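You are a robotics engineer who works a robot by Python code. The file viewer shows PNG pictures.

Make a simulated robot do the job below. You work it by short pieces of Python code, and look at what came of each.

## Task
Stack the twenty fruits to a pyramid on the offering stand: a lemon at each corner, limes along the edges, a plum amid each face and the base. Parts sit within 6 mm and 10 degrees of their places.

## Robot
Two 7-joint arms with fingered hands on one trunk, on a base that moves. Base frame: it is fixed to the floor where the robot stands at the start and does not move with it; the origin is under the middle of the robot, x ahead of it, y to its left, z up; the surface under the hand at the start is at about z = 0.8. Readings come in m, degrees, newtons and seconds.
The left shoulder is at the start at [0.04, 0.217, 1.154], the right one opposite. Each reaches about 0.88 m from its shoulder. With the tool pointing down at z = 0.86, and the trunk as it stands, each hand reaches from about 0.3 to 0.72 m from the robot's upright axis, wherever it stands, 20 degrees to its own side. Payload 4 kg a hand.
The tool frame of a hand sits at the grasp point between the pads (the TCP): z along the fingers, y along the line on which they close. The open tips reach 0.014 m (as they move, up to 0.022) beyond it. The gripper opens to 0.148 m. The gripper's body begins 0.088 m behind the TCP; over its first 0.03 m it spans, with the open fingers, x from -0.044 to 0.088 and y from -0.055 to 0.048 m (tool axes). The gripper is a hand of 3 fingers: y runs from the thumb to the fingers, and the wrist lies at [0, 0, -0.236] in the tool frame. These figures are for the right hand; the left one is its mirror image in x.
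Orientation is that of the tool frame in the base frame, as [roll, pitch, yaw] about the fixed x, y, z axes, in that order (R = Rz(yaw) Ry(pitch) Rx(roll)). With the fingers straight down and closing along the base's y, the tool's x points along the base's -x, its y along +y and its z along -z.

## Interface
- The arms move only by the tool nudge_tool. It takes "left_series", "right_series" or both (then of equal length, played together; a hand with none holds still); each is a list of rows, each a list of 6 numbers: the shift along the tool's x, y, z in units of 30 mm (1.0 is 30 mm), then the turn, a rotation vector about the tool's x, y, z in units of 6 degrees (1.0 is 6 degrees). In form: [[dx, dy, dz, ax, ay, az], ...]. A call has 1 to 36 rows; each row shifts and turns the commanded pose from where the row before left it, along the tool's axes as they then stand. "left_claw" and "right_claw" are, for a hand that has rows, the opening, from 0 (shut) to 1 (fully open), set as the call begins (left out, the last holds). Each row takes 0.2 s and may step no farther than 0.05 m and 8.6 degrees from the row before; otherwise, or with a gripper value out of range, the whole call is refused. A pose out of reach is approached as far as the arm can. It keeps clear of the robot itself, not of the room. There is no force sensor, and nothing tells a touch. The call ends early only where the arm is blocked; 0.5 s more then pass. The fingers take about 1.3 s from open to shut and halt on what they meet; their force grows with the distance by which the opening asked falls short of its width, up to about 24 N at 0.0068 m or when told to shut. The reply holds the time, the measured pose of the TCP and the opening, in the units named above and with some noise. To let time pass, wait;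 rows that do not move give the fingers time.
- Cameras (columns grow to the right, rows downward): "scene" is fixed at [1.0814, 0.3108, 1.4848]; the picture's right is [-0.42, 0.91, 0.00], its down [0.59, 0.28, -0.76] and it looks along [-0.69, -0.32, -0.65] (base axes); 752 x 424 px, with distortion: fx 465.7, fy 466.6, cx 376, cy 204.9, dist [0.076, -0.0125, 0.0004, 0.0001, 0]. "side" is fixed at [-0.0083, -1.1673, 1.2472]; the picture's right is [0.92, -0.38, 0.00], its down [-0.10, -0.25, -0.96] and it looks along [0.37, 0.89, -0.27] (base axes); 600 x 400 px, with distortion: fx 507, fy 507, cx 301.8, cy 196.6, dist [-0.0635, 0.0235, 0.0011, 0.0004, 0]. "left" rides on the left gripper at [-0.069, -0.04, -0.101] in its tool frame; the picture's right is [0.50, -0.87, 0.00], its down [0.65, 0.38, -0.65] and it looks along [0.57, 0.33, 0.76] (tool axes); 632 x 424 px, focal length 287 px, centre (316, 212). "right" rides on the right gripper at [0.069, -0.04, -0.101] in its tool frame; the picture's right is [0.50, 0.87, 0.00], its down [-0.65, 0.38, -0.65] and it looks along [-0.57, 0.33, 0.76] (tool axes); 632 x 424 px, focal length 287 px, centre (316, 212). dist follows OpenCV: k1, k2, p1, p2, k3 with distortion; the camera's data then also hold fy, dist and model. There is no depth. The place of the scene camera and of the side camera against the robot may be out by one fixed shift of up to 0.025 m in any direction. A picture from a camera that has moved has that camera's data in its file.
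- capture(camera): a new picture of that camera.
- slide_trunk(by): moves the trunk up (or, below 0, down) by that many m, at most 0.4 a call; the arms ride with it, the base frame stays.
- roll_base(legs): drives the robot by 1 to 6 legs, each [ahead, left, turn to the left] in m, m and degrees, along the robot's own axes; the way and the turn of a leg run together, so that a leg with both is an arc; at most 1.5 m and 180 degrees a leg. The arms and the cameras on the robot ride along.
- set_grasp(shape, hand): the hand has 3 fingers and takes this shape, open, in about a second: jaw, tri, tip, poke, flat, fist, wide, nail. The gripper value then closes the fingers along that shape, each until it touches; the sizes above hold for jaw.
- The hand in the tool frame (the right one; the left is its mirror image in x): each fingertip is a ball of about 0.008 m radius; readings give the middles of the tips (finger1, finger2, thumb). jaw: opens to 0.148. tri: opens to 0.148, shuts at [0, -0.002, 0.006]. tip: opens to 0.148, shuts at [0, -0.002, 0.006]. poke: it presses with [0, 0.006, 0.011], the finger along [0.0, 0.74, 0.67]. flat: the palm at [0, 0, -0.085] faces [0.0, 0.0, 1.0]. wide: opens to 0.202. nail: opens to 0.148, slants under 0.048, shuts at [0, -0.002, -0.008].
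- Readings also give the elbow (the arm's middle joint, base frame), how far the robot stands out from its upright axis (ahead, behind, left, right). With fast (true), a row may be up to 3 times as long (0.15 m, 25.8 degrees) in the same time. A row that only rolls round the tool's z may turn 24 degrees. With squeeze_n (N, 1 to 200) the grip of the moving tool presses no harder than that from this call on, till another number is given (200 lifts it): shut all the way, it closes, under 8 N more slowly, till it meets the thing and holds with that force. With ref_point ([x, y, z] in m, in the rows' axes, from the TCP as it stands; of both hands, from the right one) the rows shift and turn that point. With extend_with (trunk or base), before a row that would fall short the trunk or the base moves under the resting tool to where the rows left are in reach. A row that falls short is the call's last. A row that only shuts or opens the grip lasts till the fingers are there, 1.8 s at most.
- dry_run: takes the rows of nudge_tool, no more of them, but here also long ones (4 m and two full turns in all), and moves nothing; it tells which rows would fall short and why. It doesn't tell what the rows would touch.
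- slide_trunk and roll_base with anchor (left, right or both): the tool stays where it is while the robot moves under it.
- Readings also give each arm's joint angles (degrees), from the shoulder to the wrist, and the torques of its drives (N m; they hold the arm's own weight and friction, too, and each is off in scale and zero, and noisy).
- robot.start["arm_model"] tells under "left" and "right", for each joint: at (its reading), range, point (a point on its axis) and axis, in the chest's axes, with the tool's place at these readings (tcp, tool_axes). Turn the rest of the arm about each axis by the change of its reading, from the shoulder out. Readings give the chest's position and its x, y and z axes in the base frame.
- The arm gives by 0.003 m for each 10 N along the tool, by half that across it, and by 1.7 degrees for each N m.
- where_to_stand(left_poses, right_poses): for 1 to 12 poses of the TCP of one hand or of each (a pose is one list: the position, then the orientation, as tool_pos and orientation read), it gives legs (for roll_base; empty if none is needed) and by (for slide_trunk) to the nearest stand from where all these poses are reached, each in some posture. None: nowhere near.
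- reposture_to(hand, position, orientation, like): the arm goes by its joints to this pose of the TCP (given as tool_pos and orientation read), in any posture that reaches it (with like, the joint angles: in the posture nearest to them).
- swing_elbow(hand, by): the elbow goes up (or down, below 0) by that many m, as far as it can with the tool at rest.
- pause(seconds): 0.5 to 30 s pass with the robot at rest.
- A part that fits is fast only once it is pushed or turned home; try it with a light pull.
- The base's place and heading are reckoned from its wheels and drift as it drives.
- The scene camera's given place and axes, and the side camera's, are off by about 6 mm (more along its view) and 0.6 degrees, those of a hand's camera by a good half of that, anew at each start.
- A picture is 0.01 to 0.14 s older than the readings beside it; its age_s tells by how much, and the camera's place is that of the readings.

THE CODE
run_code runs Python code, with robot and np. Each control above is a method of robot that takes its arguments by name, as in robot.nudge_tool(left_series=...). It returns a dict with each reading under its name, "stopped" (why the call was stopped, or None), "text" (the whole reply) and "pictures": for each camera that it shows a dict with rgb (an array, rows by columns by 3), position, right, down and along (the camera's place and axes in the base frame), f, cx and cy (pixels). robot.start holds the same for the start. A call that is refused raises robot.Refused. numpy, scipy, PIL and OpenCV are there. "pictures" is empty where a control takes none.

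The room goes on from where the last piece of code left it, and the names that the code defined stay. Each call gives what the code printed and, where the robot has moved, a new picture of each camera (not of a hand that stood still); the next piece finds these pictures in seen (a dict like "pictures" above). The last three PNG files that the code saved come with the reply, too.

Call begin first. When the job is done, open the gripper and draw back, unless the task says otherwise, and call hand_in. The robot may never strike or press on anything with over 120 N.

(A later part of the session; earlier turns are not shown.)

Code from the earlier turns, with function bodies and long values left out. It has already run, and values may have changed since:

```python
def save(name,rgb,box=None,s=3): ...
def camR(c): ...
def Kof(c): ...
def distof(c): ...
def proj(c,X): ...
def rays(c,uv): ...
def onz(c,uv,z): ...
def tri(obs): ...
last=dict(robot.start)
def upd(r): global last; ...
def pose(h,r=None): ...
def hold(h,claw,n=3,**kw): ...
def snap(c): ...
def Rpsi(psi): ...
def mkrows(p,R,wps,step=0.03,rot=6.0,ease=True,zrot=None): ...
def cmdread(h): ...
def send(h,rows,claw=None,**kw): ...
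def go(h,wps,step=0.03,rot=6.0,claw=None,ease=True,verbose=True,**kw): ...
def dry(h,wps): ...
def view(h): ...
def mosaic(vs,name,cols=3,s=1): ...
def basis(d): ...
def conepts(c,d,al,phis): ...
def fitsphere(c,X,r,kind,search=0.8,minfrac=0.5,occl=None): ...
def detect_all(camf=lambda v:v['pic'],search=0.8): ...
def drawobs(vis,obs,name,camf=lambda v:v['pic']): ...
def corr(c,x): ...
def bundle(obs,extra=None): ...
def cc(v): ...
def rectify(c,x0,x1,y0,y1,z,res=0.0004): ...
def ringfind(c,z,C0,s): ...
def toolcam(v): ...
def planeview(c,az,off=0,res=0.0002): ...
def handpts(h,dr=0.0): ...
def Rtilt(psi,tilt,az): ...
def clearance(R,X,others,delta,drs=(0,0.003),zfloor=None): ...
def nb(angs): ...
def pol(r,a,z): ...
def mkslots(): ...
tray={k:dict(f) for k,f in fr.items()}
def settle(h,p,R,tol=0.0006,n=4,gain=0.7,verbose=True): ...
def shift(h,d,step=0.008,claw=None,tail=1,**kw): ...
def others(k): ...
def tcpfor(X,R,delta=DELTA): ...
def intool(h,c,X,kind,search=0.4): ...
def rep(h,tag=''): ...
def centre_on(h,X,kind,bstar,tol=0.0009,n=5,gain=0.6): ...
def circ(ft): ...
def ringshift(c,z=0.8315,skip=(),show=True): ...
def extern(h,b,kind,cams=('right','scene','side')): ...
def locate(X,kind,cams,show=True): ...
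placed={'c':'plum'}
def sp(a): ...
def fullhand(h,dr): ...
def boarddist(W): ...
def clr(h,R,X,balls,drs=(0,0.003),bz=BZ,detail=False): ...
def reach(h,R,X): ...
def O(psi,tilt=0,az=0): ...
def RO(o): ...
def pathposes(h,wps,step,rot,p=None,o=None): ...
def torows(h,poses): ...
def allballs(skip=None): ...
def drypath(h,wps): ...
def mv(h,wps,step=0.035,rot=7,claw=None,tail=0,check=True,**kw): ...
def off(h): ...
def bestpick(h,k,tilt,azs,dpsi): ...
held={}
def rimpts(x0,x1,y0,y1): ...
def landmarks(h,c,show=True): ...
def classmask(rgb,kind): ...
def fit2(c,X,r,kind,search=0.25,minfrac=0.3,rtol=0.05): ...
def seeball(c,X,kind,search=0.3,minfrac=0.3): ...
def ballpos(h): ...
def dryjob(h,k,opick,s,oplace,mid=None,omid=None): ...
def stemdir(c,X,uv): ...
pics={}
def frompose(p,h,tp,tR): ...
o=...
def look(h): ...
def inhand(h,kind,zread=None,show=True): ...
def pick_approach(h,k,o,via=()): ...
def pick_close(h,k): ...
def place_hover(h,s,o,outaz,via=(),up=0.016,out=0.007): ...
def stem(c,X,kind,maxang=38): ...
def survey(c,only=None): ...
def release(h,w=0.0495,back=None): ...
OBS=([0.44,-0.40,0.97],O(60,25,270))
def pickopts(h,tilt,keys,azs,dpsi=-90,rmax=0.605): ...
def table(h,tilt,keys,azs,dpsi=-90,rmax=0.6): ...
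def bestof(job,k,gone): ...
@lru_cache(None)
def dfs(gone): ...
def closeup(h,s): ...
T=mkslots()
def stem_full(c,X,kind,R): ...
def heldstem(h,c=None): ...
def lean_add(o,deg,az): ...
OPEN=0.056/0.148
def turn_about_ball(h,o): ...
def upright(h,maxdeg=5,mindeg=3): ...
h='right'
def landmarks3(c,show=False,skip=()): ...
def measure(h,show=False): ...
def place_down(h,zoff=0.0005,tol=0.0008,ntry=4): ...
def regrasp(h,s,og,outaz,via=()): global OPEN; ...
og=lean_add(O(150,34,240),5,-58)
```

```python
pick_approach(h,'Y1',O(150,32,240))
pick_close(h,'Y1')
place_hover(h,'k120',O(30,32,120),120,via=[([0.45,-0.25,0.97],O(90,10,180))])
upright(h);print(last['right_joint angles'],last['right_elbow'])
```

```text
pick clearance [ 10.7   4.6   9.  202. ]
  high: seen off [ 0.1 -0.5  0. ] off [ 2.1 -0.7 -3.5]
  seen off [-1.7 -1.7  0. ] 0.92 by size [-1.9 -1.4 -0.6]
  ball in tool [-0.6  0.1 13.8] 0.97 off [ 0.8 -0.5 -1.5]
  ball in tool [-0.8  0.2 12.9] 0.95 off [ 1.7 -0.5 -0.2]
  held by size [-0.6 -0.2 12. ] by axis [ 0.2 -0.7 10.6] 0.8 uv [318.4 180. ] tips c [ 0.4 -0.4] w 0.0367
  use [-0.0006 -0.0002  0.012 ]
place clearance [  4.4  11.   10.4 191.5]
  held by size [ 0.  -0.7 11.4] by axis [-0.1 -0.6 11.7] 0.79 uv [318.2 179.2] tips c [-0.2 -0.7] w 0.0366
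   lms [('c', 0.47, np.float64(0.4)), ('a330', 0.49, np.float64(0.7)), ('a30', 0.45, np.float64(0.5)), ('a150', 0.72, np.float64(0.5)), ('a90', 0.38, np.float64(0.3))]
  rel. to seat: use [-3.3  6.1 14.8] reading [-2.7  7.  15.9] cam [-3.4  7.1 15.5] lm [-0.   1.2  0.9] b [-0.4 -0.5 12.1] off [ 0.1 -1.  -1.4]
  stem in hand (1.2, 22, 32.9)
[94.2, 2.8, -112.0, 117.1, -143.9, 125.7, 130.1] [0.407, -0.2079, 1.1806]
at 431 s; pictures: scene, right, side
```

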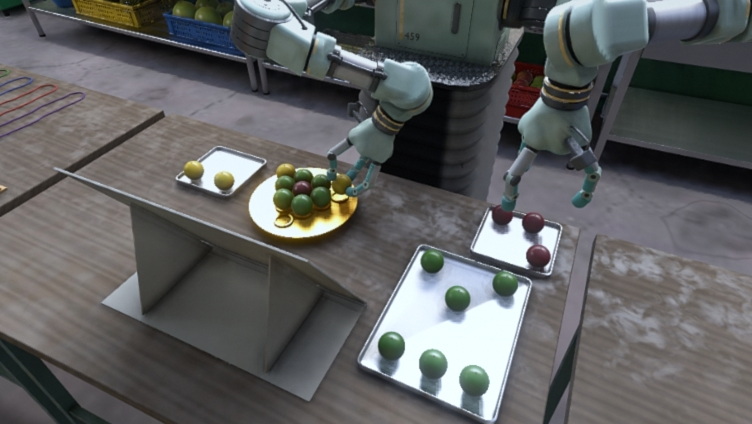

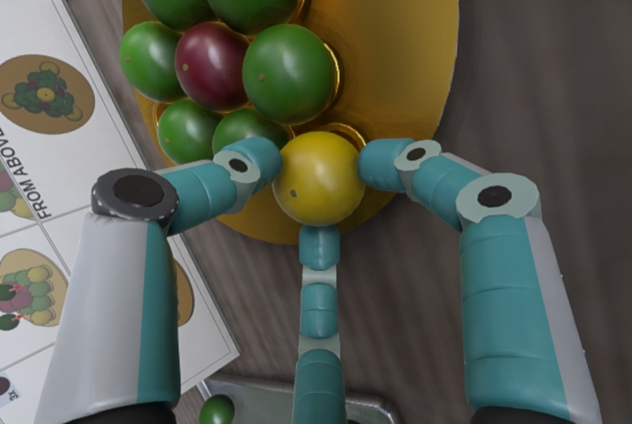

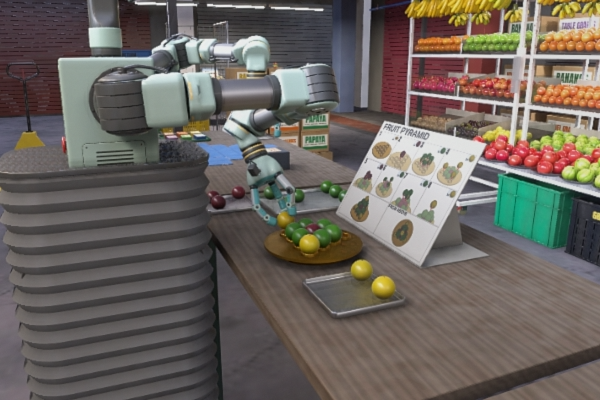

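```python
place_down(h,zoff=0.0012);heldstem(h);closeup(h,'k120');release(h)
mv(h,[([0.45,-0.22,0.98],O(90,5,180))])
for k in ('Y0','Y3'):
    for az,m,rc in bestpick('right',k,31,range(90,250,10),30):
        if m>3: print(k,az,m,rc,dryjob('right',k,O(az+30,31,az),'k0',O(30,31,0)))
print(clr(h,RO(O(30,31,0)),T['k0'],allballs(),detail=True))
```

```text
rel. to seat: use [-3.4  6.  14.9] reading [-2.7  6.9 15.9] cam [-3.4  7.  15.5] lm [0.  1.2 0.8] b [-0.4 -0.5 12.2] off [ 0.1 -1.  -1.4]
  rel. to seat: use [-1.7  0.6  4.3] reading [-0.6  0.8  4.9] cam [-1.   2.5  5.1] lm [0.9 2.2 1. ] b [-0.5 -0.4 12.2] off [-1.2 -1.3 -1.9]
  rel. to seat: use [-0.4  0.9  4.7] reading [0.3 1.5 4. ] cam [-0.4  2.7  5.9] lm [0.2 2.  1.2] b [-0.5 -0.3 12.3] off [-1.1 -0.4 -2.8]
  rel. to seat: use [-0.3  0.8  3.4] reading [0.2 2.  3. ] cam [0.6 1.9 4.5] lm [1.  1.4 1.2] b [-0.4 -0.2 12.2] off [-1.3  0.4 -0.9]
  rel. to seat: use [0.2 0.7 1.9] reading [1.8 0.9 3.3] cam [1.  3.5 2.8] lm [1.1 3.1 1.2] b [-0.5 -0.2 11.9] off [ 0.2 -0.3  0.7]
  stem in hand (0.6, 45, 32.0)
    c 0.51 off [2.1 0.3] size z -0.7 stem (2.0, 144, 11.9)
    a330 0.55 off [ 2.6 -0.3] size z 0.8 stem (4.3, -148, 8.9)
    a30 0.45 off [2.7 1.1] size z 1.7 stem (2.0, 144, 7.6)
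    a150 0.82 off [0.4 1.6] size z 3.1 stem (1.2, 22, 8.8)
    a90 0.51 off [2.2 1.7] size z 1.3 stem (30.5, -54, 2.1)
    k120 0.92 off [0.6 2.7] size z 5.4 stem (1.8, 97, 40.1)
Y0 110 3.1 0.402 (True, 'every row is in reach')
Y0 120 4.5 0.385 (True, 'every row is in reach')
Y0 150 4.7 0.359 (True, 'every row is in reach')
Y0 190 3.4 0.389 (True, 'every row is in reach')
Y0 200 3.9 0.407 (True, 'every row is in reach')
Y0 210 4.0 0.426 (True, 'every row is in reach')
Y0 220 4.0 0.447 (True, 'every row is in reach')
Y0 230 3.8 0.469 (False, 'right hand would fall short: row 8, 9, 10 (row 8: joint 7 at its end (1 is at the shoulder); short by 0.007 m and 5.0 degrees; another posture of the arm reaches the last pose; with extend_with the robot looks for a place from which the rows are in reach)')
Y3 130 3.1 0.358 (True, 'every row is in reach')
Y3 140 3.7 0.344 (True, 'every row is in reach')
Y3 150 3.8 0.335 (True, 'every row is in reach')
Y3 160 3.5 0.331 (True, 'every row is in reach')
Y3 200 3.5 0.361 (True, 'every row is in reach')
Y3 240 4.1 0.441 (False, 'right hand would fall short: row 9 (row 9: joint 7 at its end (1 is at the shoulder); short by 0.106 m and 2.0 degrees; another posture of the arm reaches the last pose; with extend_with the robot looks for a place from which the rows are in reach)')
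[ 3.9 11.2 10.8 45.3]
at 442 s; pictures: scene, right, side, a.png
```

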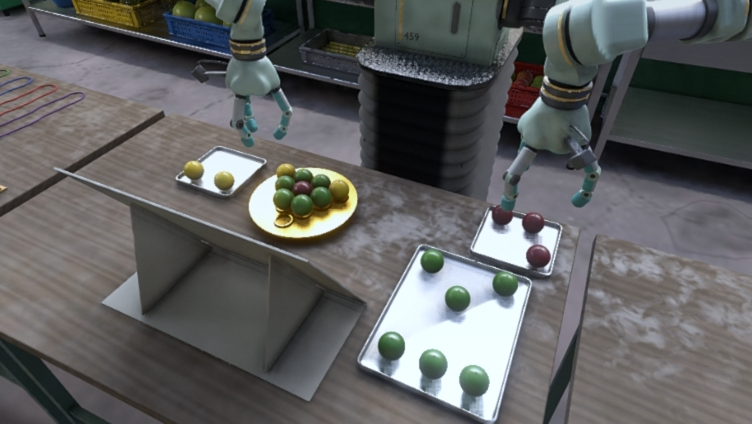

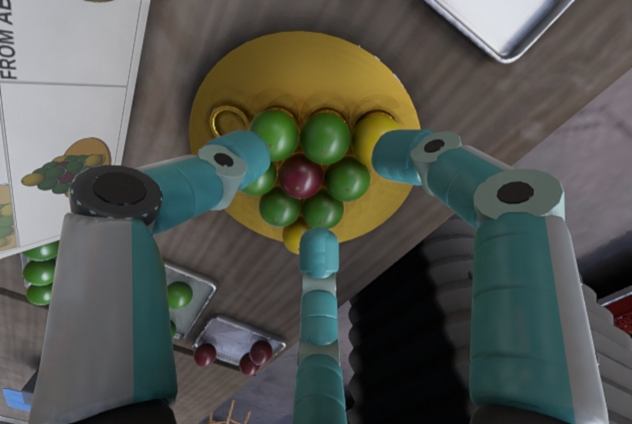

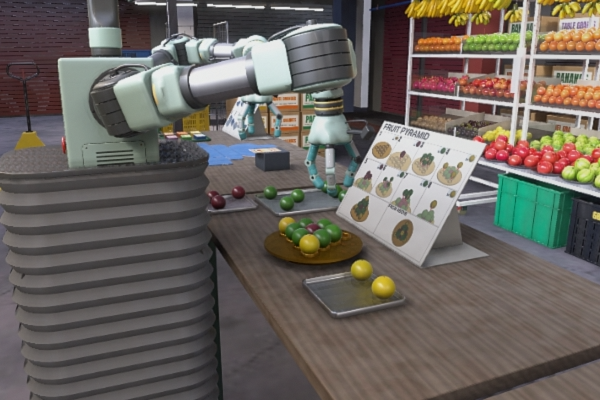

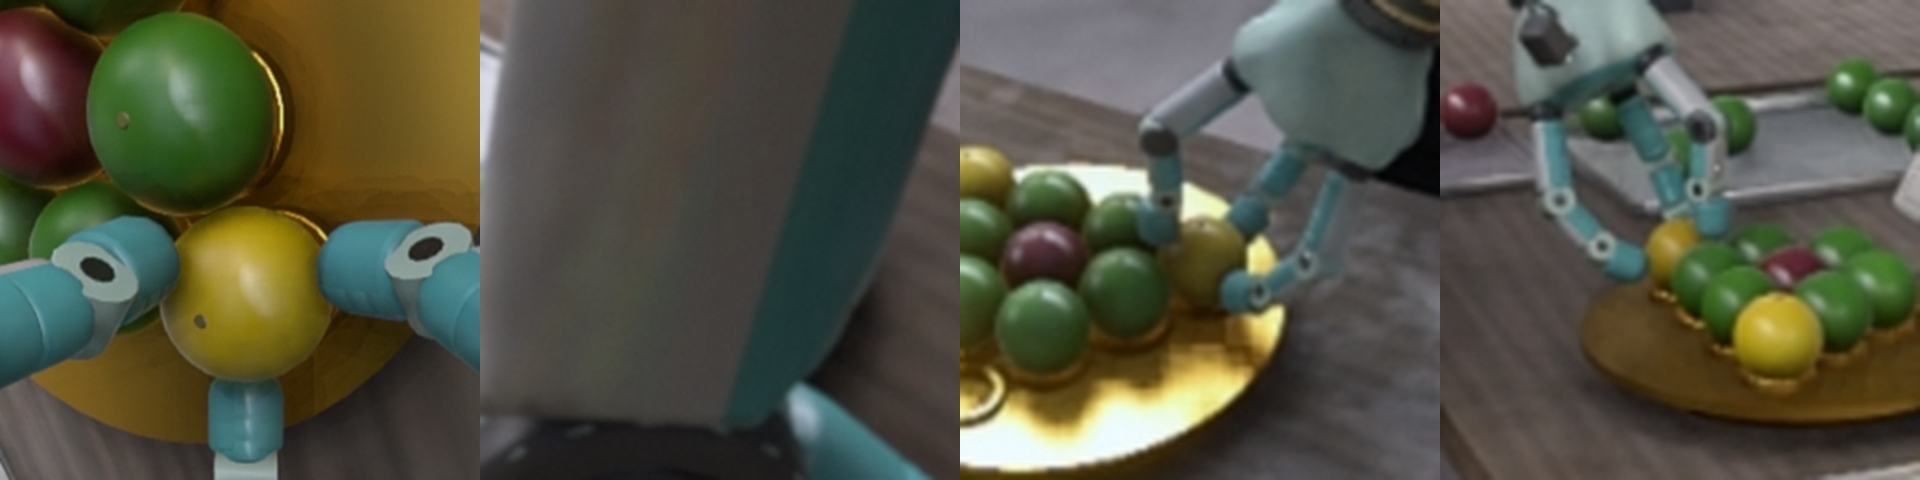

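```python
pick_approach(h,'Y0',O(150,31,120))
pick_close(h,'Y0')
place_hover(h,'k0',O(30,31,0),0,via=[([0.48,-0.28,0.96],O(90,12,60))],out=0.005)
upright(h);print(last['right_joint angles'],last['right_elbow'])
```

```text
pick clearance [  4.5   5.7   9.8 139.1]
  high: seen off [-0.3  1.3  0. ] off [ 2.5  0.7 -0.2]
  seen off [0.4 1.3 0. ] 0.88 by size [0.5 1.4 0.3]
  ball in tool [ 2.4  1.4 11.4] 0.81 off [0.7 1.5 0.7]
  ball in tool [ 0.4  0.4 11.5] 0.85 off [ 1.4 -0.3  0.7]
  held by size [ 0.  -0.4 10.8] by axis [ 0.6 -0.7  9.9] 0.8 uv [318.8 180.2] tips c [ 0.4 -0.9] w 0.0385
  use [-0.     -0.0004  0.0109]
place clearance [ 3.9 11.2 10.8 45.3]
  held by size [ 0.6 -0.8  9.7] by axis [ 0.4 -0.7 10. ] 0.74 uv [318.6 180.3] tips c [ 0.8 -0.1] w 0.0394
   lms [('c', 0.45, np.float64(1.8)), ('a330', 0.83, np.float64(0.2)), ('a150', 0.46, np.float64(0.7)), ('k120', 0.43, np.float64(0.9))]
  rel. to seat: use [ 3.2 -4.  16.8] reading [ 3.8 -3.8 17. ] cam [ 3.4 -2.2 18. ] lm [0.4 2.  1.4] b [ 0.1 -0.5 10.6] off [-0.4 -1.7  0.6]
  stem in hand (0.6, 45, 50.4)
[88.0, 14.3, -105.3, 49.8, -109.8, 128.1, 48.5] [0.3987, -0.2808, 1.1376]
at 463 s; pictures: scene, right, side
```

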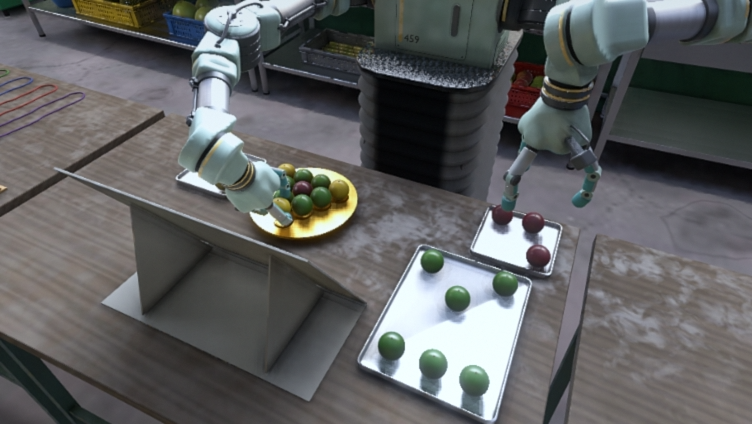

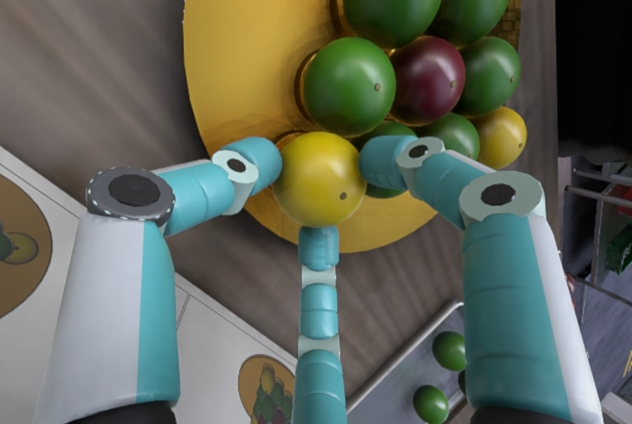

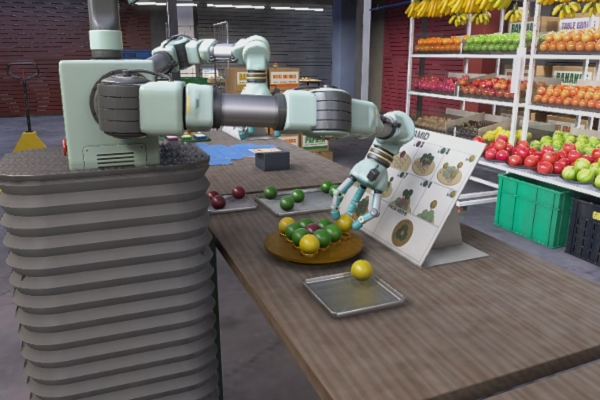

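```python
turn_about_ball(h,O(30,33.5,0));print(clr(h,RO(held[h]['o']),T['k0'],allballs(),bz=held[h]['b'][2],detail=True))
place_down(h,zoff=0.0012);heldstem(h);closeup(h,'k0');release(h)
```

```text
[ 3.6  9.1  8.5 34.5]
  rel. to seat: use [ 2.7 -2.3 16.1] reading [ 3.7 -2.1 17. ] cam [ 2.6 -1.3 17.1] lm [0.1 1.1 1.2] b [ 0.2 -0.4 10.6] off [-0.5 -0.   0.4]
  rel. to seat: use [ 1.5 -1.8  3.5] reading [ 2.8 -1.2  3.3] cam [ 3.  -1.5  4.3] lm [1.8 0.4 0.9] b [ 0.3 -0.4 10.7] off [ 1.  -1.4 -1.7]
  rel. to seat: use [0.7 0.2 3.8] reading [2.2 0.7 3.6] cam [2.4 1.3 4.7] lm [2.  1.3 1. ] b [ 0.2 -0.5 10.7] off [ 1.1 -0.5 -1.7]
  rel. to seat: use [0.7 0.  3.4] reading [2.  1.6 3.7] cam [1.6 1.7 4.6] lm [1.2 2.1 1.3] b [ 0.1 -0.6 10.7] off [1.2 0.6 0.5]
  rel. to seat: use [ 0.2 -0.1  2.8] reading [0.9 1.  2. ] cam [0.3 0.4 4. ] lm [0.3 0.8 1.3] b [-0.1 -0.9 10.6] off [0.2 0.1 0.3]
  rel. to seat: use [ 0.4 -0.1  2.2] reading [1.2 1.1 1.6] cam [0.6 0.5 3.6] lm [0.3 0.8 1.5] b [-0.1 -0.8 10.7] off [0.5 0.1 0.8]
  rel. to seat: use [ 0.7 -0.2  2.6] reading [1.6 0.8 3.2] cam [0.5 1.  3.6] lm [-0.   1.5  1.3] b [ 0.2 -0.9 10.2] off [ 1.  -0.1  2.8]
  stem in hand (3.2, -4, 45.1)
    c 0.46 off [-1.7  3.9] size z 1.7 stem (1.8, -7, 7.4)
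    a330 0.88 off [-0.3  2.8] size z 3.8 stem (6.5, -153, 7.8)
    a30 0.42 off [-0.4  5. ] size z 2.7 stem (25.0, -109, 2.3)
    a150 0.43 off [-1.3  3.9] size z 4.0 stem (3.0, 122, 5.4)
    k120 0.42 off [-0.7  4.8] size z 4.2 stem (4.9, 127, 34.5)
    k0 0.85 off [0.7 3.3] size z 4.3 stem (8.4, -16, 49.5)
at 474 s; pictures: scene, right, side, a.png
```

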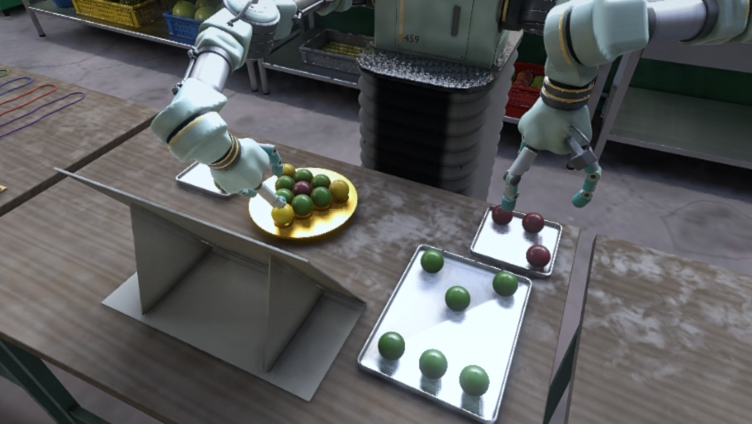

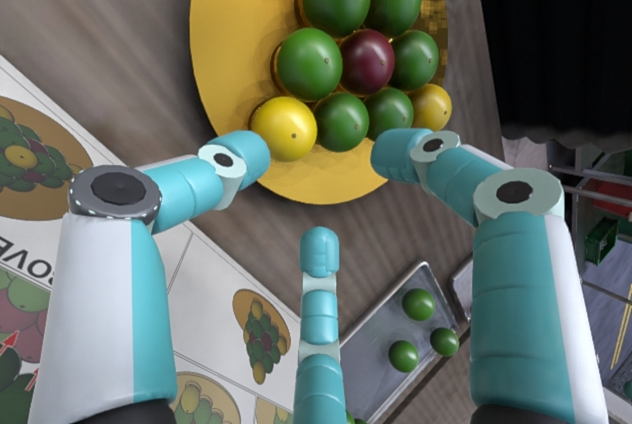

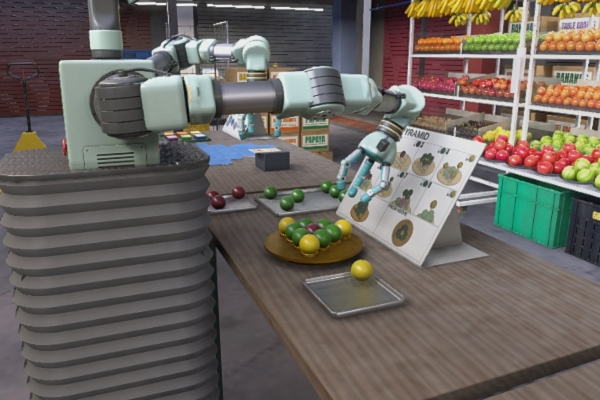

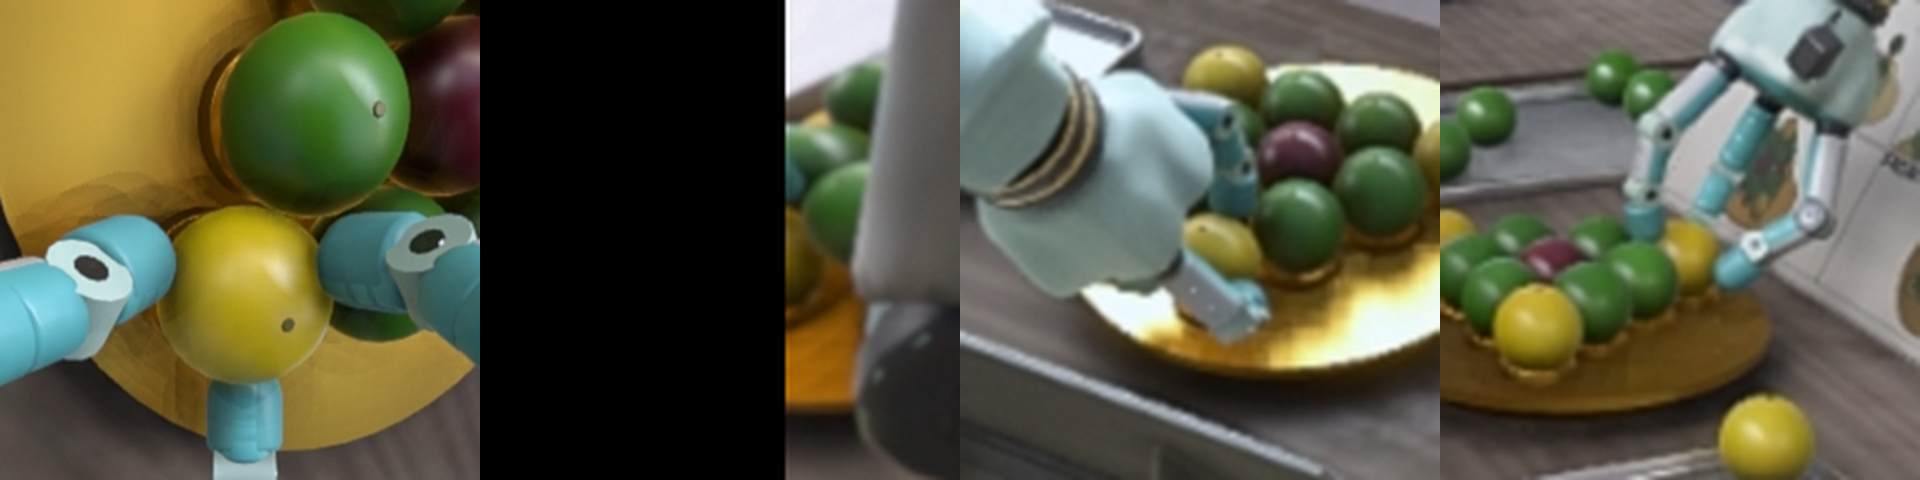

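```python
mv(h,[([0.45,-0.17,0.96],O(0))],claw=0.7,tail=1)
c=look(h);survey(c);print(landmarks3(c,True))
save('a.png',c['rgb'],(190,0,450,220),4)
```

```text
c 0.85 off [-0.6  2.6] size z -1.2 stem (0.5, -27, 10.4)
    a330 0.84 off [-0.2  1.4] size z 2.4 stem (6.2, -158, 8.2)
    a270 0.95 off [-0.3  2.1] size z 2.4 stem (3.0, 122, 8.7)
    a210 0.83 off [-1.   3.1] size z 0.3 stem (4.1, -63, 8.7)
    a30 0.94 off [0.2 3.7] size z 0.0 stem (1.3, -135, 6.5)
    a150 0.92 off [-1.1  3.1] size z 0.8 stem (1.2, -11, 7.8)
    a90 0.86 off [-0.2  3.8] size z 1.0 stem (1.3, -135, 6.5)
    k240 0.4 off [-1.   2.2] size z 5.9 stem (37.5, 94, 1.2)
    k0 0.83 off [-0.5  2.1] size z 5.9 stem (9.7, -14, 35.1)
   lms [('c', 0.85, np.float64(0.2)), ('a330', 0.84, np.float64(1.1)), ('a270', 0.95, np.float64(0.3)), ('a210', 0.83, np.float64(0.5)), ('a30', 0.94, np.float64(0.7)), ('a150', 0.92, np.float64(0.2)), ('a90', 0.86, np.float64(0.6)), ('k240', 0.4, np.float64(0.1)), ('k0', 0.83, np.float64(0.8))]
[-0.001   0.0022  0.002 ]
at 477 s; pictures: scene, right, side, a.png
```

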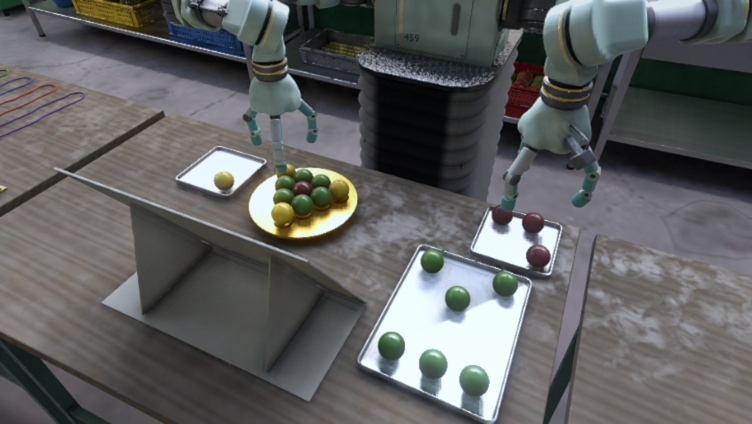

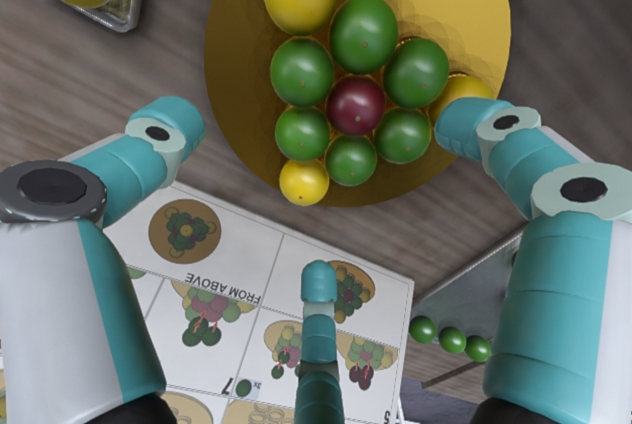

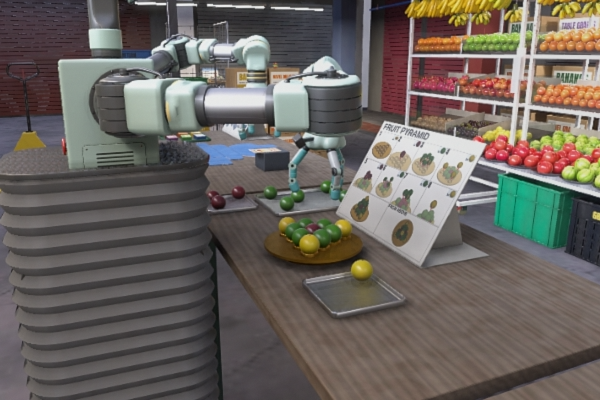

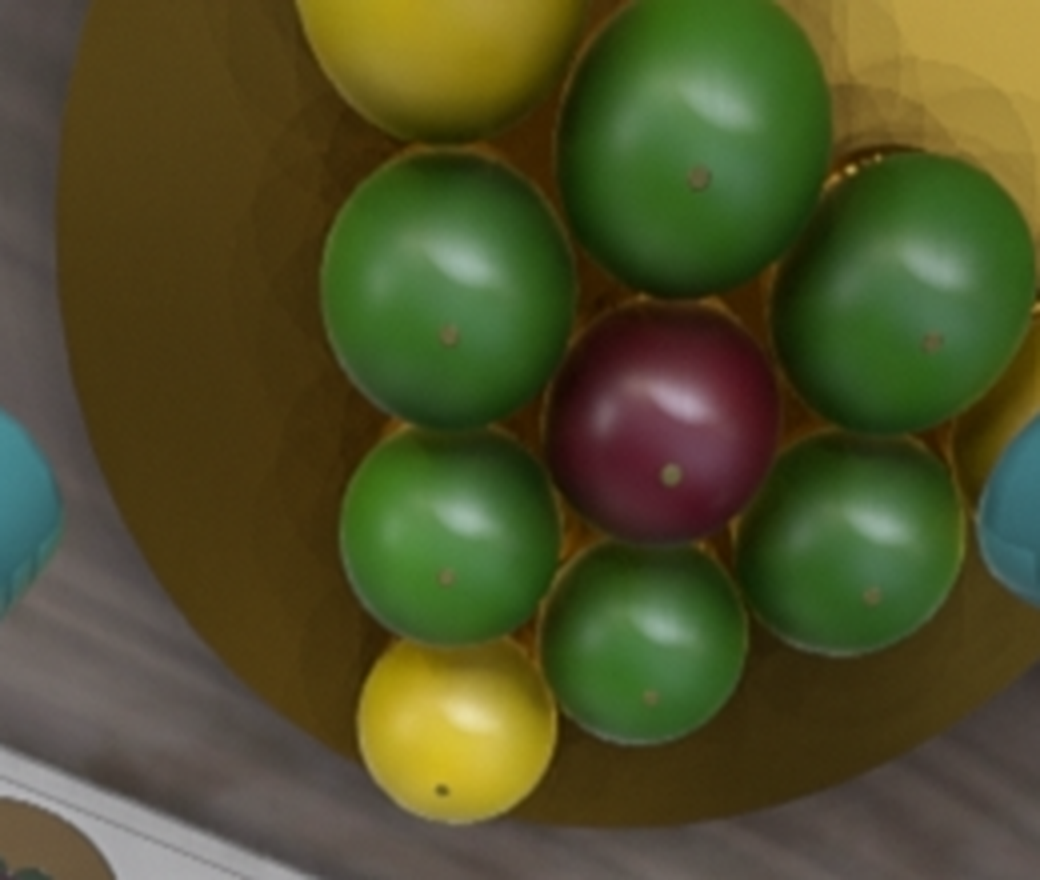

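```python
BZ=0.0135
og=O(30,36,-2);print(clr(h,RO(og),T['k0'],allballs('k0'),(0,0.005),bz=BZ,detail=True))
e0=regrasp(h,'k0',og,0,via=[([0.50,-0.15,0.96],O(20,20,0))])
heldstem(h)
o=O(30,29.5,1);print(clr(h,RO(o),T['k0'],allballs(),bz=held[h]['b'][2],detail=True))
turn_about_ball(h,o);heldstem(h)
```

```text
[ 6.7 10.4  9.  23.6]
pick clearance [ 5.9  9.6  7.5 23.7]
Traceback (most recent call last):
  File "code71", line 4, in <module>
    e0=regrasp(h,'k0',og,0,via=[([0.50,-0.15,0.96],O(20,20,0))])
  File "code63", line 45, in regrasp
    try: pick_approach(h,'re',og,via)
         ~~~~~~~~~~~~~^^^^^^^^^^^^^^^
  File "code42", line 39, in pick_approach
    if not ok: raise RuntimeError(t)
               ^^^^^^^^^^^^^^^^^^^^^
RuntimeError: right hand would fall short: row 4 (row 4: the arm is stretched; short by 0.016 m and 0.0 degrees; another posture of the arm reaches the last pose; with extend_with the robot looks for a place from which the rows are in reach)
at 477 s; pictures: scene, side
```

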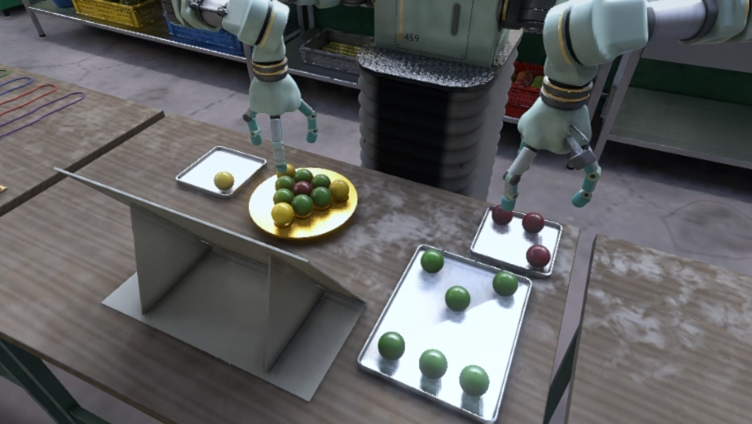

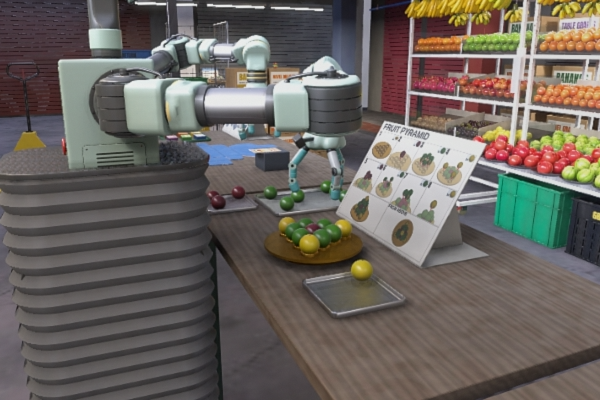

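```python
tray.pop('re');placed['k0']='lemon'
BZ=0.014
og=O(30,33,-2)
e0=regrasp(h,'k0',og,0,via=[([0.50,-0.15,0.96],O(20,20,0))])
heldstem(h)
o=O(30,27,1);print(clr(h,RO(o),T['k0'],allballs(),bz=held[h]['b'][2],detail=True))
turn_about_ball(h,o);heldstem(h);print(last['right_joint angles'])
```

```text
pick clearance [ 4.6 10.3  8.7 36.7]
  high: seen off [1.7 1.2 0. ] off [ 0.1 -0.5 -0.2]
  seen off [1.5 1.3 0. ] 0.95 by size [ 2.6 -0.2  3.1]
  ball in tool [-0.8 -0.5 13.9] 0.95 off [-0.   1.6 -0.2]
  held by size [ 1.3 -0.8 10.2] by axis [ 0.6 -0.3 11.5] 0.74 uv [319.5 178.6] tips c [ 0.4 -0.7] w 0.038
  held by size [ 1.3 -0.8 10.2] by axis [ 0.6 -0.3 11.5] 0.74 uv [319.5 178.6] tips c [ 0.4 -0.7] w 0.038
   lms [('c', 0.4, np.float64(0.7)), ('a330', 0.76, np.float64(0.2)), ('a150', 0.45, np.float64(0.6)), ('k120', 0.43, np.float64(0.7))]
  rel. to seat: use [1.1 0.4 1.5] reading [2.5 1.2 1.8] cam [1.2 2.1 2.4] lm [0.4 1.9 1. ] b [ 0.4 -0.2 11.9] off [ 0.2  1.2 -0.1]
  rel. to seat: use [ 9.   0.6 18.1] reading [10.3  1.2 18. ] cam [ 8.9  1.1 19.4] lm [0.1 0.7 1.4] b [ 0.5  0.3 11.9] off [1.1 1.  0. ]
  stem in hand (8.4, -16, 44.9)
[ 1.6 11.7 11.4 60.7]
  stem in hand (1.9, 14, 43.3)
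[89.0, 15.8, -104.4, 54.7, -108.8, 122.9, 55.0]
at 490 s; pictures: scene, right, side
```

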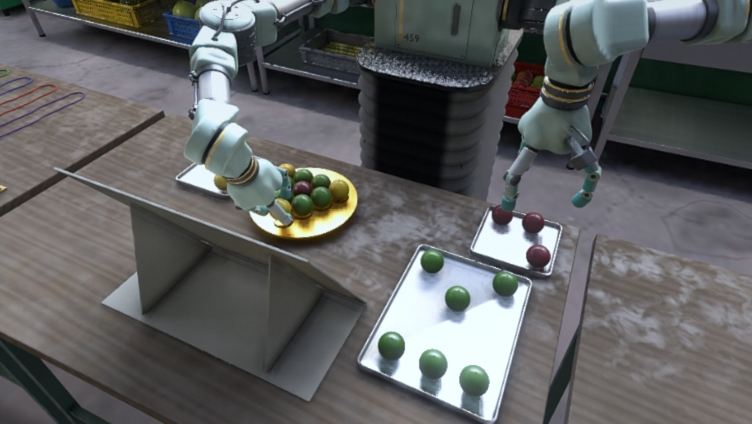

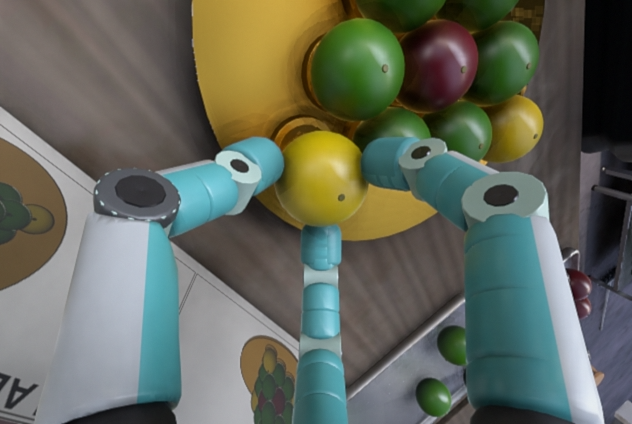

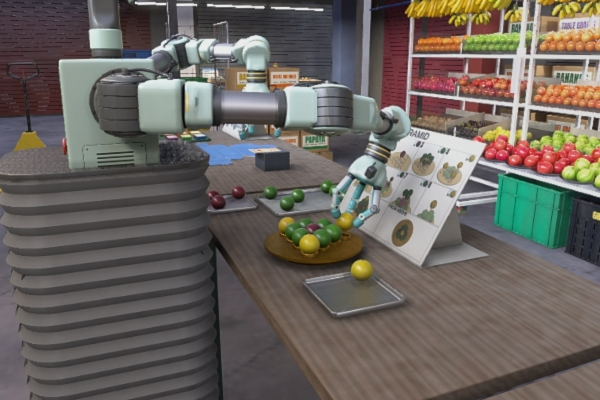

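```python
def place_down(h,zoff=0.0005,tol=0.0008,ntry=4,bias=(0,0)):
    bias=np.array([bias[0],bias[1],0.])
    H=held[h];e=measure(h)-bias;want=H['u']*0.0003+[0,0,zoff+0.0035]
    shift(h,want-e,step=0.004,tail=1);bs=[H['blast'][2]]
    for i in range(ntry+1):
        e=measure(h)-bias;bs.append(H['blast'][2])
        if np.hypot(*(e-want)[:2])<tol or i==ntry: break
        d=(want-e)*0.55;d[2]=d[2]*0.7 if e[2]<want[2]-0.001 else 0;shift(h,d,tail=1)
    want=np.array([0,0,zoff]);b0=np.median(bs);spent=0;z0=e[2]
    for i in range(4):
        d=want-e;d[:2]*=0.5;d[2]=max(-0.003,min(0,d[2])*(0.8 if i==0 else 0.6))
        d[2]=max(d[2],-(z0-zoff+0.0012-spent));spent-=d[2]
        shift(h,d,step=0.002,tail=1);e=measure(h)-bias
        if H['blast'][2]<b0-0.0007: print('  contact');break
        if np.hypot(*e[:2])<1.25*tol and e[2]<zoff+0.001: break
    return e
turn_about_ball(h,O(30,28,1))
place_down(h,zoff=0.002,bias=(0.0011,0.0003));heldstem(h);closeup(h,'k0');release(h)
BZ=0.0125
```

```text
rel. to seat: use [ 8.2  0.5 18.7] reading [ 9.3  1.6 18.2] cam [ 7.4  1.7 20.4] lm [-0.8  1.5  1.8] b [ 0.4  0.4 11.8] off [0.2 1.2 0.1]
  rel. to seat: use [0.3 0.5 4.2] reading [0.9 1.8 4.3] cam [0.6 2.5 5.4] lm [0.4 2.4 1.4] b [ 0.1  0.5 11.8] off [-1.5  1.3 -0.5]
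  rel. to seat: use [1.2 1.  4.7] reading [2.  2.2 5.1] cam [1.6 2.5 6. ] lm [0.5 1.8 1.5] b [ 0.5  0.6 11.9] off [-0.9  1.8 -0.3]
  rel. to seat: use [1.1 0.2 3.3] reading [1.5 1.1 3.8] cam [0.6 0.6 4.6] lm [-0.6  0.6  1.5] b [ 0.5  0.6 11.8] off [-1.3  1.   0.6]
  rel. to seat: use [ 0.5 -0.2  2.6] reading [2.1 0.2 4.1] cam [1.2 0.2 3.5] lm [0.9 0.6 1.2] b [ 0.4  0.6 11.8] off [-0.7  0.   1.7]
  stem in hand (2.7, -20, 44.1)
    c 0.48 off [-2.3  2.3] size z 0.5 stem (1.8, -7, 8.4)
    a330 0.89 off [-0.4  0.9] size z 4.3 stem (6.2, -158, 8.5)
    a30 0.39 off [-0.4  3.1] size z 3.5 stem (20.0, -125, 3.1)
    a150 0.53 off [-2.5  2.4] size z 1.9 stem (1.9, 76, 6.4)
    k120 0.52 off [-1.8  3.6] size z 2.7 stem (3.0, 122, 37.6)
    k0 0.88 off [0.9 1.9] size z 4.8 stem (6.0, 4, 52.9)
at 499 s; pictures: scene, right, side, a.png
```

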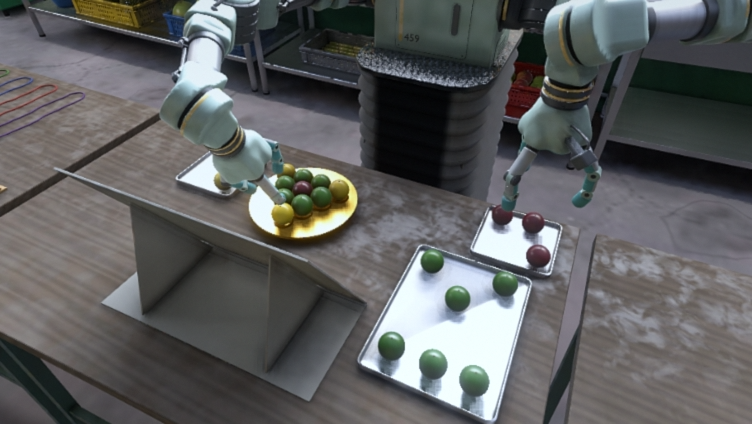

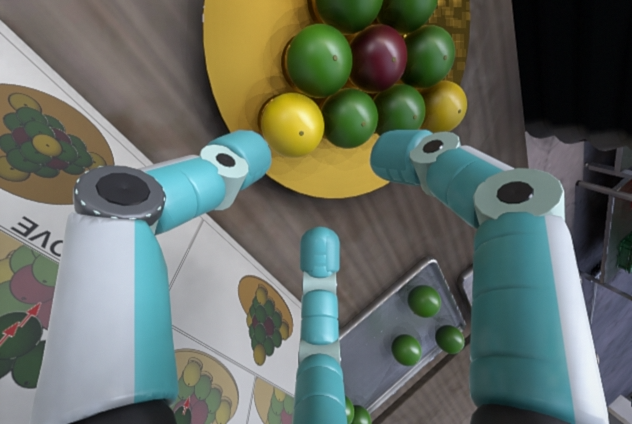

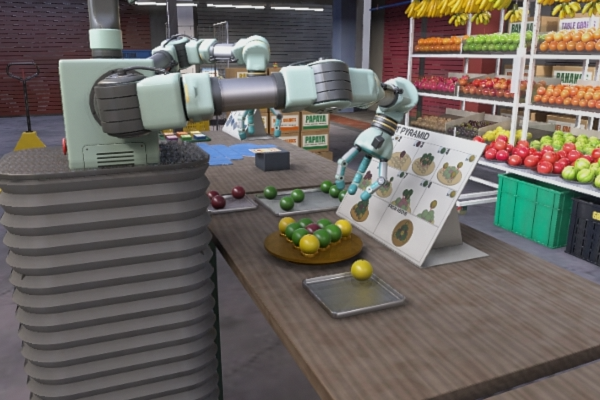

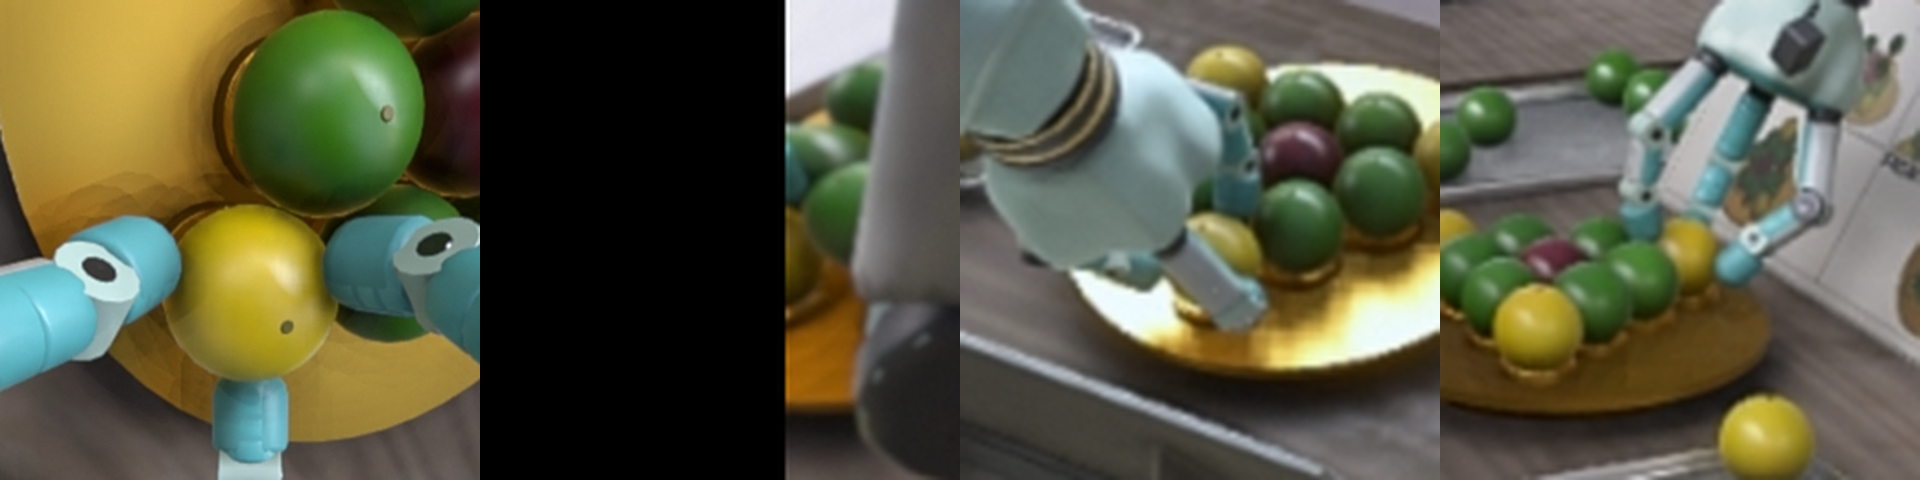

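```python
mv('right',[([0.48,-0.22,0.99],O(45,5,0)),OBS],claw=0.7)
SP=0.0445;DZ=np.sqrt(0.0427**2-SP**2/3);T=mkslots();print(DZ)
h='left'
print(bestpick(h,'P3',0,range(90,210,15),-90))
pick_approach(h,'P3',O(60))
pick_close(h,'P3')
place_hover(h,'p300',O(90),None,via=[([0.44,0.05,0.98],O(80))])
upright(h);print(last['left_joint angles'],last['left_elbow'])
```

```text
0.03410581573084959
[(90, 11.2, 0.384), (105, 11.2, 0.384), (120, 11.2, 0.384), (135, 11.1, 0.384), (150, 11.1, 0.384), (165, 11.1, 0.384), (180, 11.2, 0.384), (195, 11.2, 0.384)]
pick clearance [ 17.2  11.1  18.9 274. ]
  high: seen off [ 0.6 -0.   0. ] off [ 3.2  2.1 -0.4]
  seen off [ 1.4 -0.3  0. ] 0.91 by size [ 1.7 -0.1  0.8]
  ball in tool [ 0.5  0.3 11.5] 0.85 off [1.2 0.7 1.8]
  held by size [-0.1 -1.5  9.1] by axis [ 1.1 -0.7 11.1] 0.7 uv [310.8 180.5] tips c [0.1 0.9] w 0.0396
  use [ 0.0009 -0.0009  0.0107]
place clearance [  10.9 1000.    55.1  146.2]
  held by size [-0.  -1.1  9.9] by axis [ 0.6 -0.7 11.1] 0.68 uv [310.2 179.8] tips c [-0.3  0.7] w 0.0387
   lms [('a330', 0.36, np.float64(1.1)), ('a30', 0.69, np.float64(0.3)), ('a90', 0.7, np.float64(0.6)), ('k240', 0.39, np.float64(0.8)), ('k120', 0.5, np.float64(0.6)), ('k0', 0.68, np.float64(0.2))]
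  rel. to seat: use [ 0.6 -0.4 15.8] reading [ 1.5 -0.5 16. ] cam [ 1.7 -0.2 16.5] lm [1.4 0.2 0.9] b [ 0.6 -0.7 11. ] off [-0.8  0.5  2.5]
  stem in hand (2.1, -27, 10.6)
[94.6, -13.0, -99.0, 71.9, -112.9, 98.1, 54.0] [0.3884, 0.1069, 1.1847]
at 519 s; pictures: scene, right, left, side
```

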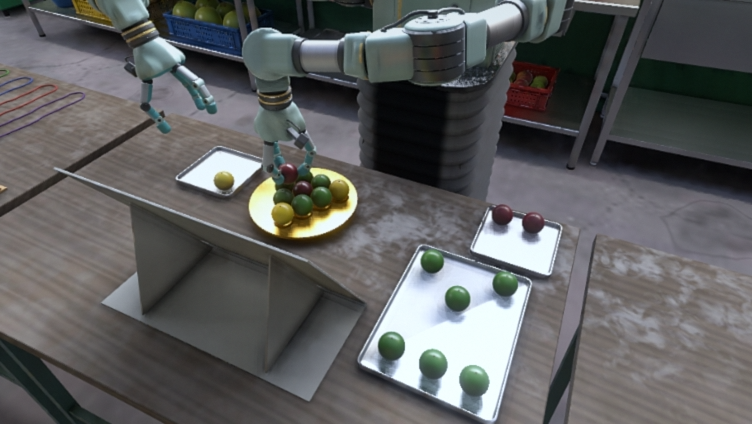

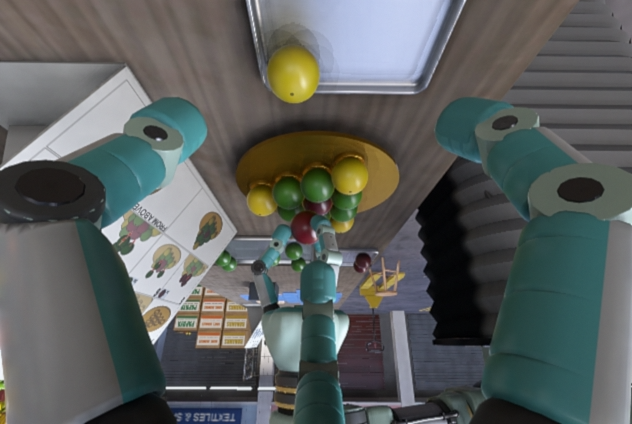

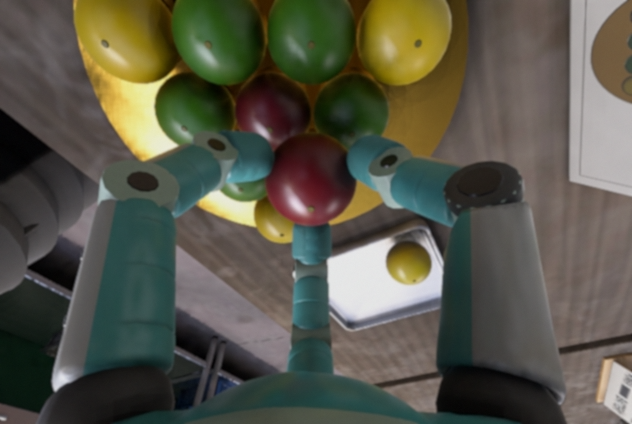

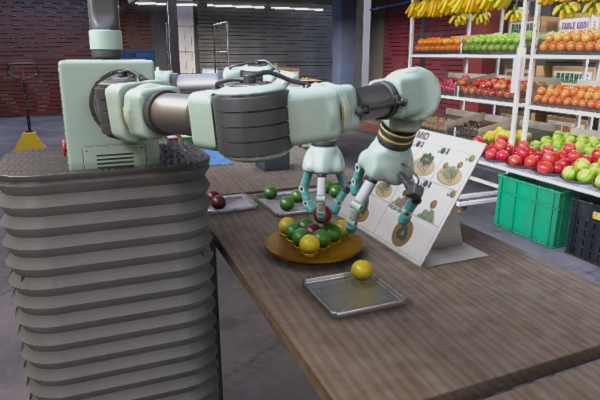

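```python
place_down(h,zoff=0.0012);heldstem(h);closeup(h,'p300');extern(h,held[h]['b'],'plum',('right','side'))
```

```text
rel. to seat: use [ 0.5 -0.3 15.7] reading [ 1.4 -0.4 15.9] cam [ 1.7 -0.1 16.4] lm [1.4 0.3 0.8] b [ 0.6 -0.7 11. ] off [-0.8  0.5  2.5]
  rel. to seat: use [-0.8 -0.3  3.2] reading [ 1.1 -0.6  2.5] cam [-0.8 -0.8  3.1] lm [ 0.3 -0.7 -0.2] b [ 0.8 -0.5 11. ] off [-0.5  0.1  0.1]
  rel. to seat: use [-0.6  0.9  3.9] reading [1.  0.4 4.8] cam [-0.1  1.2  4.1] lm [0.8 0.3 0.2] b [ 0.2 -0.8 10.8] off [-1.1  0.7  1.7]
  rel. to seat: use [-0.2 -0.1  4. ] reading [ 0.3 -0.4  4.4] cam [ 0.6 -0.5  4.1] lm [ 0.9 -0.5  0.2] b [ 0.6 -0.6 11. ] off [-2.1  0.4  1.3]
  rel. to seat: use [0.5 0.  1.7] reading [ 1.7 -1.6  3. ] cam [ 0.9 -1.2  1.1] lm [ 0.6 -1.6 -0.5] b [ 0.7 -0.4 10.9] off [-0.7 -0.7  2.2]
  stem in hand (1.2, -11, 10.2)
  ball by readings [ 0.4529 -0.1698  0.8831]
   right 0.6 ray offset mm [0.  0.4 1. ]
   side 0.54 ray offset mm [-1.9  1.1  0.6]
   tri [ 0.4531 -0.1643  0.882 ]
at 522 s; pictures: scene, left, side, a.png
```

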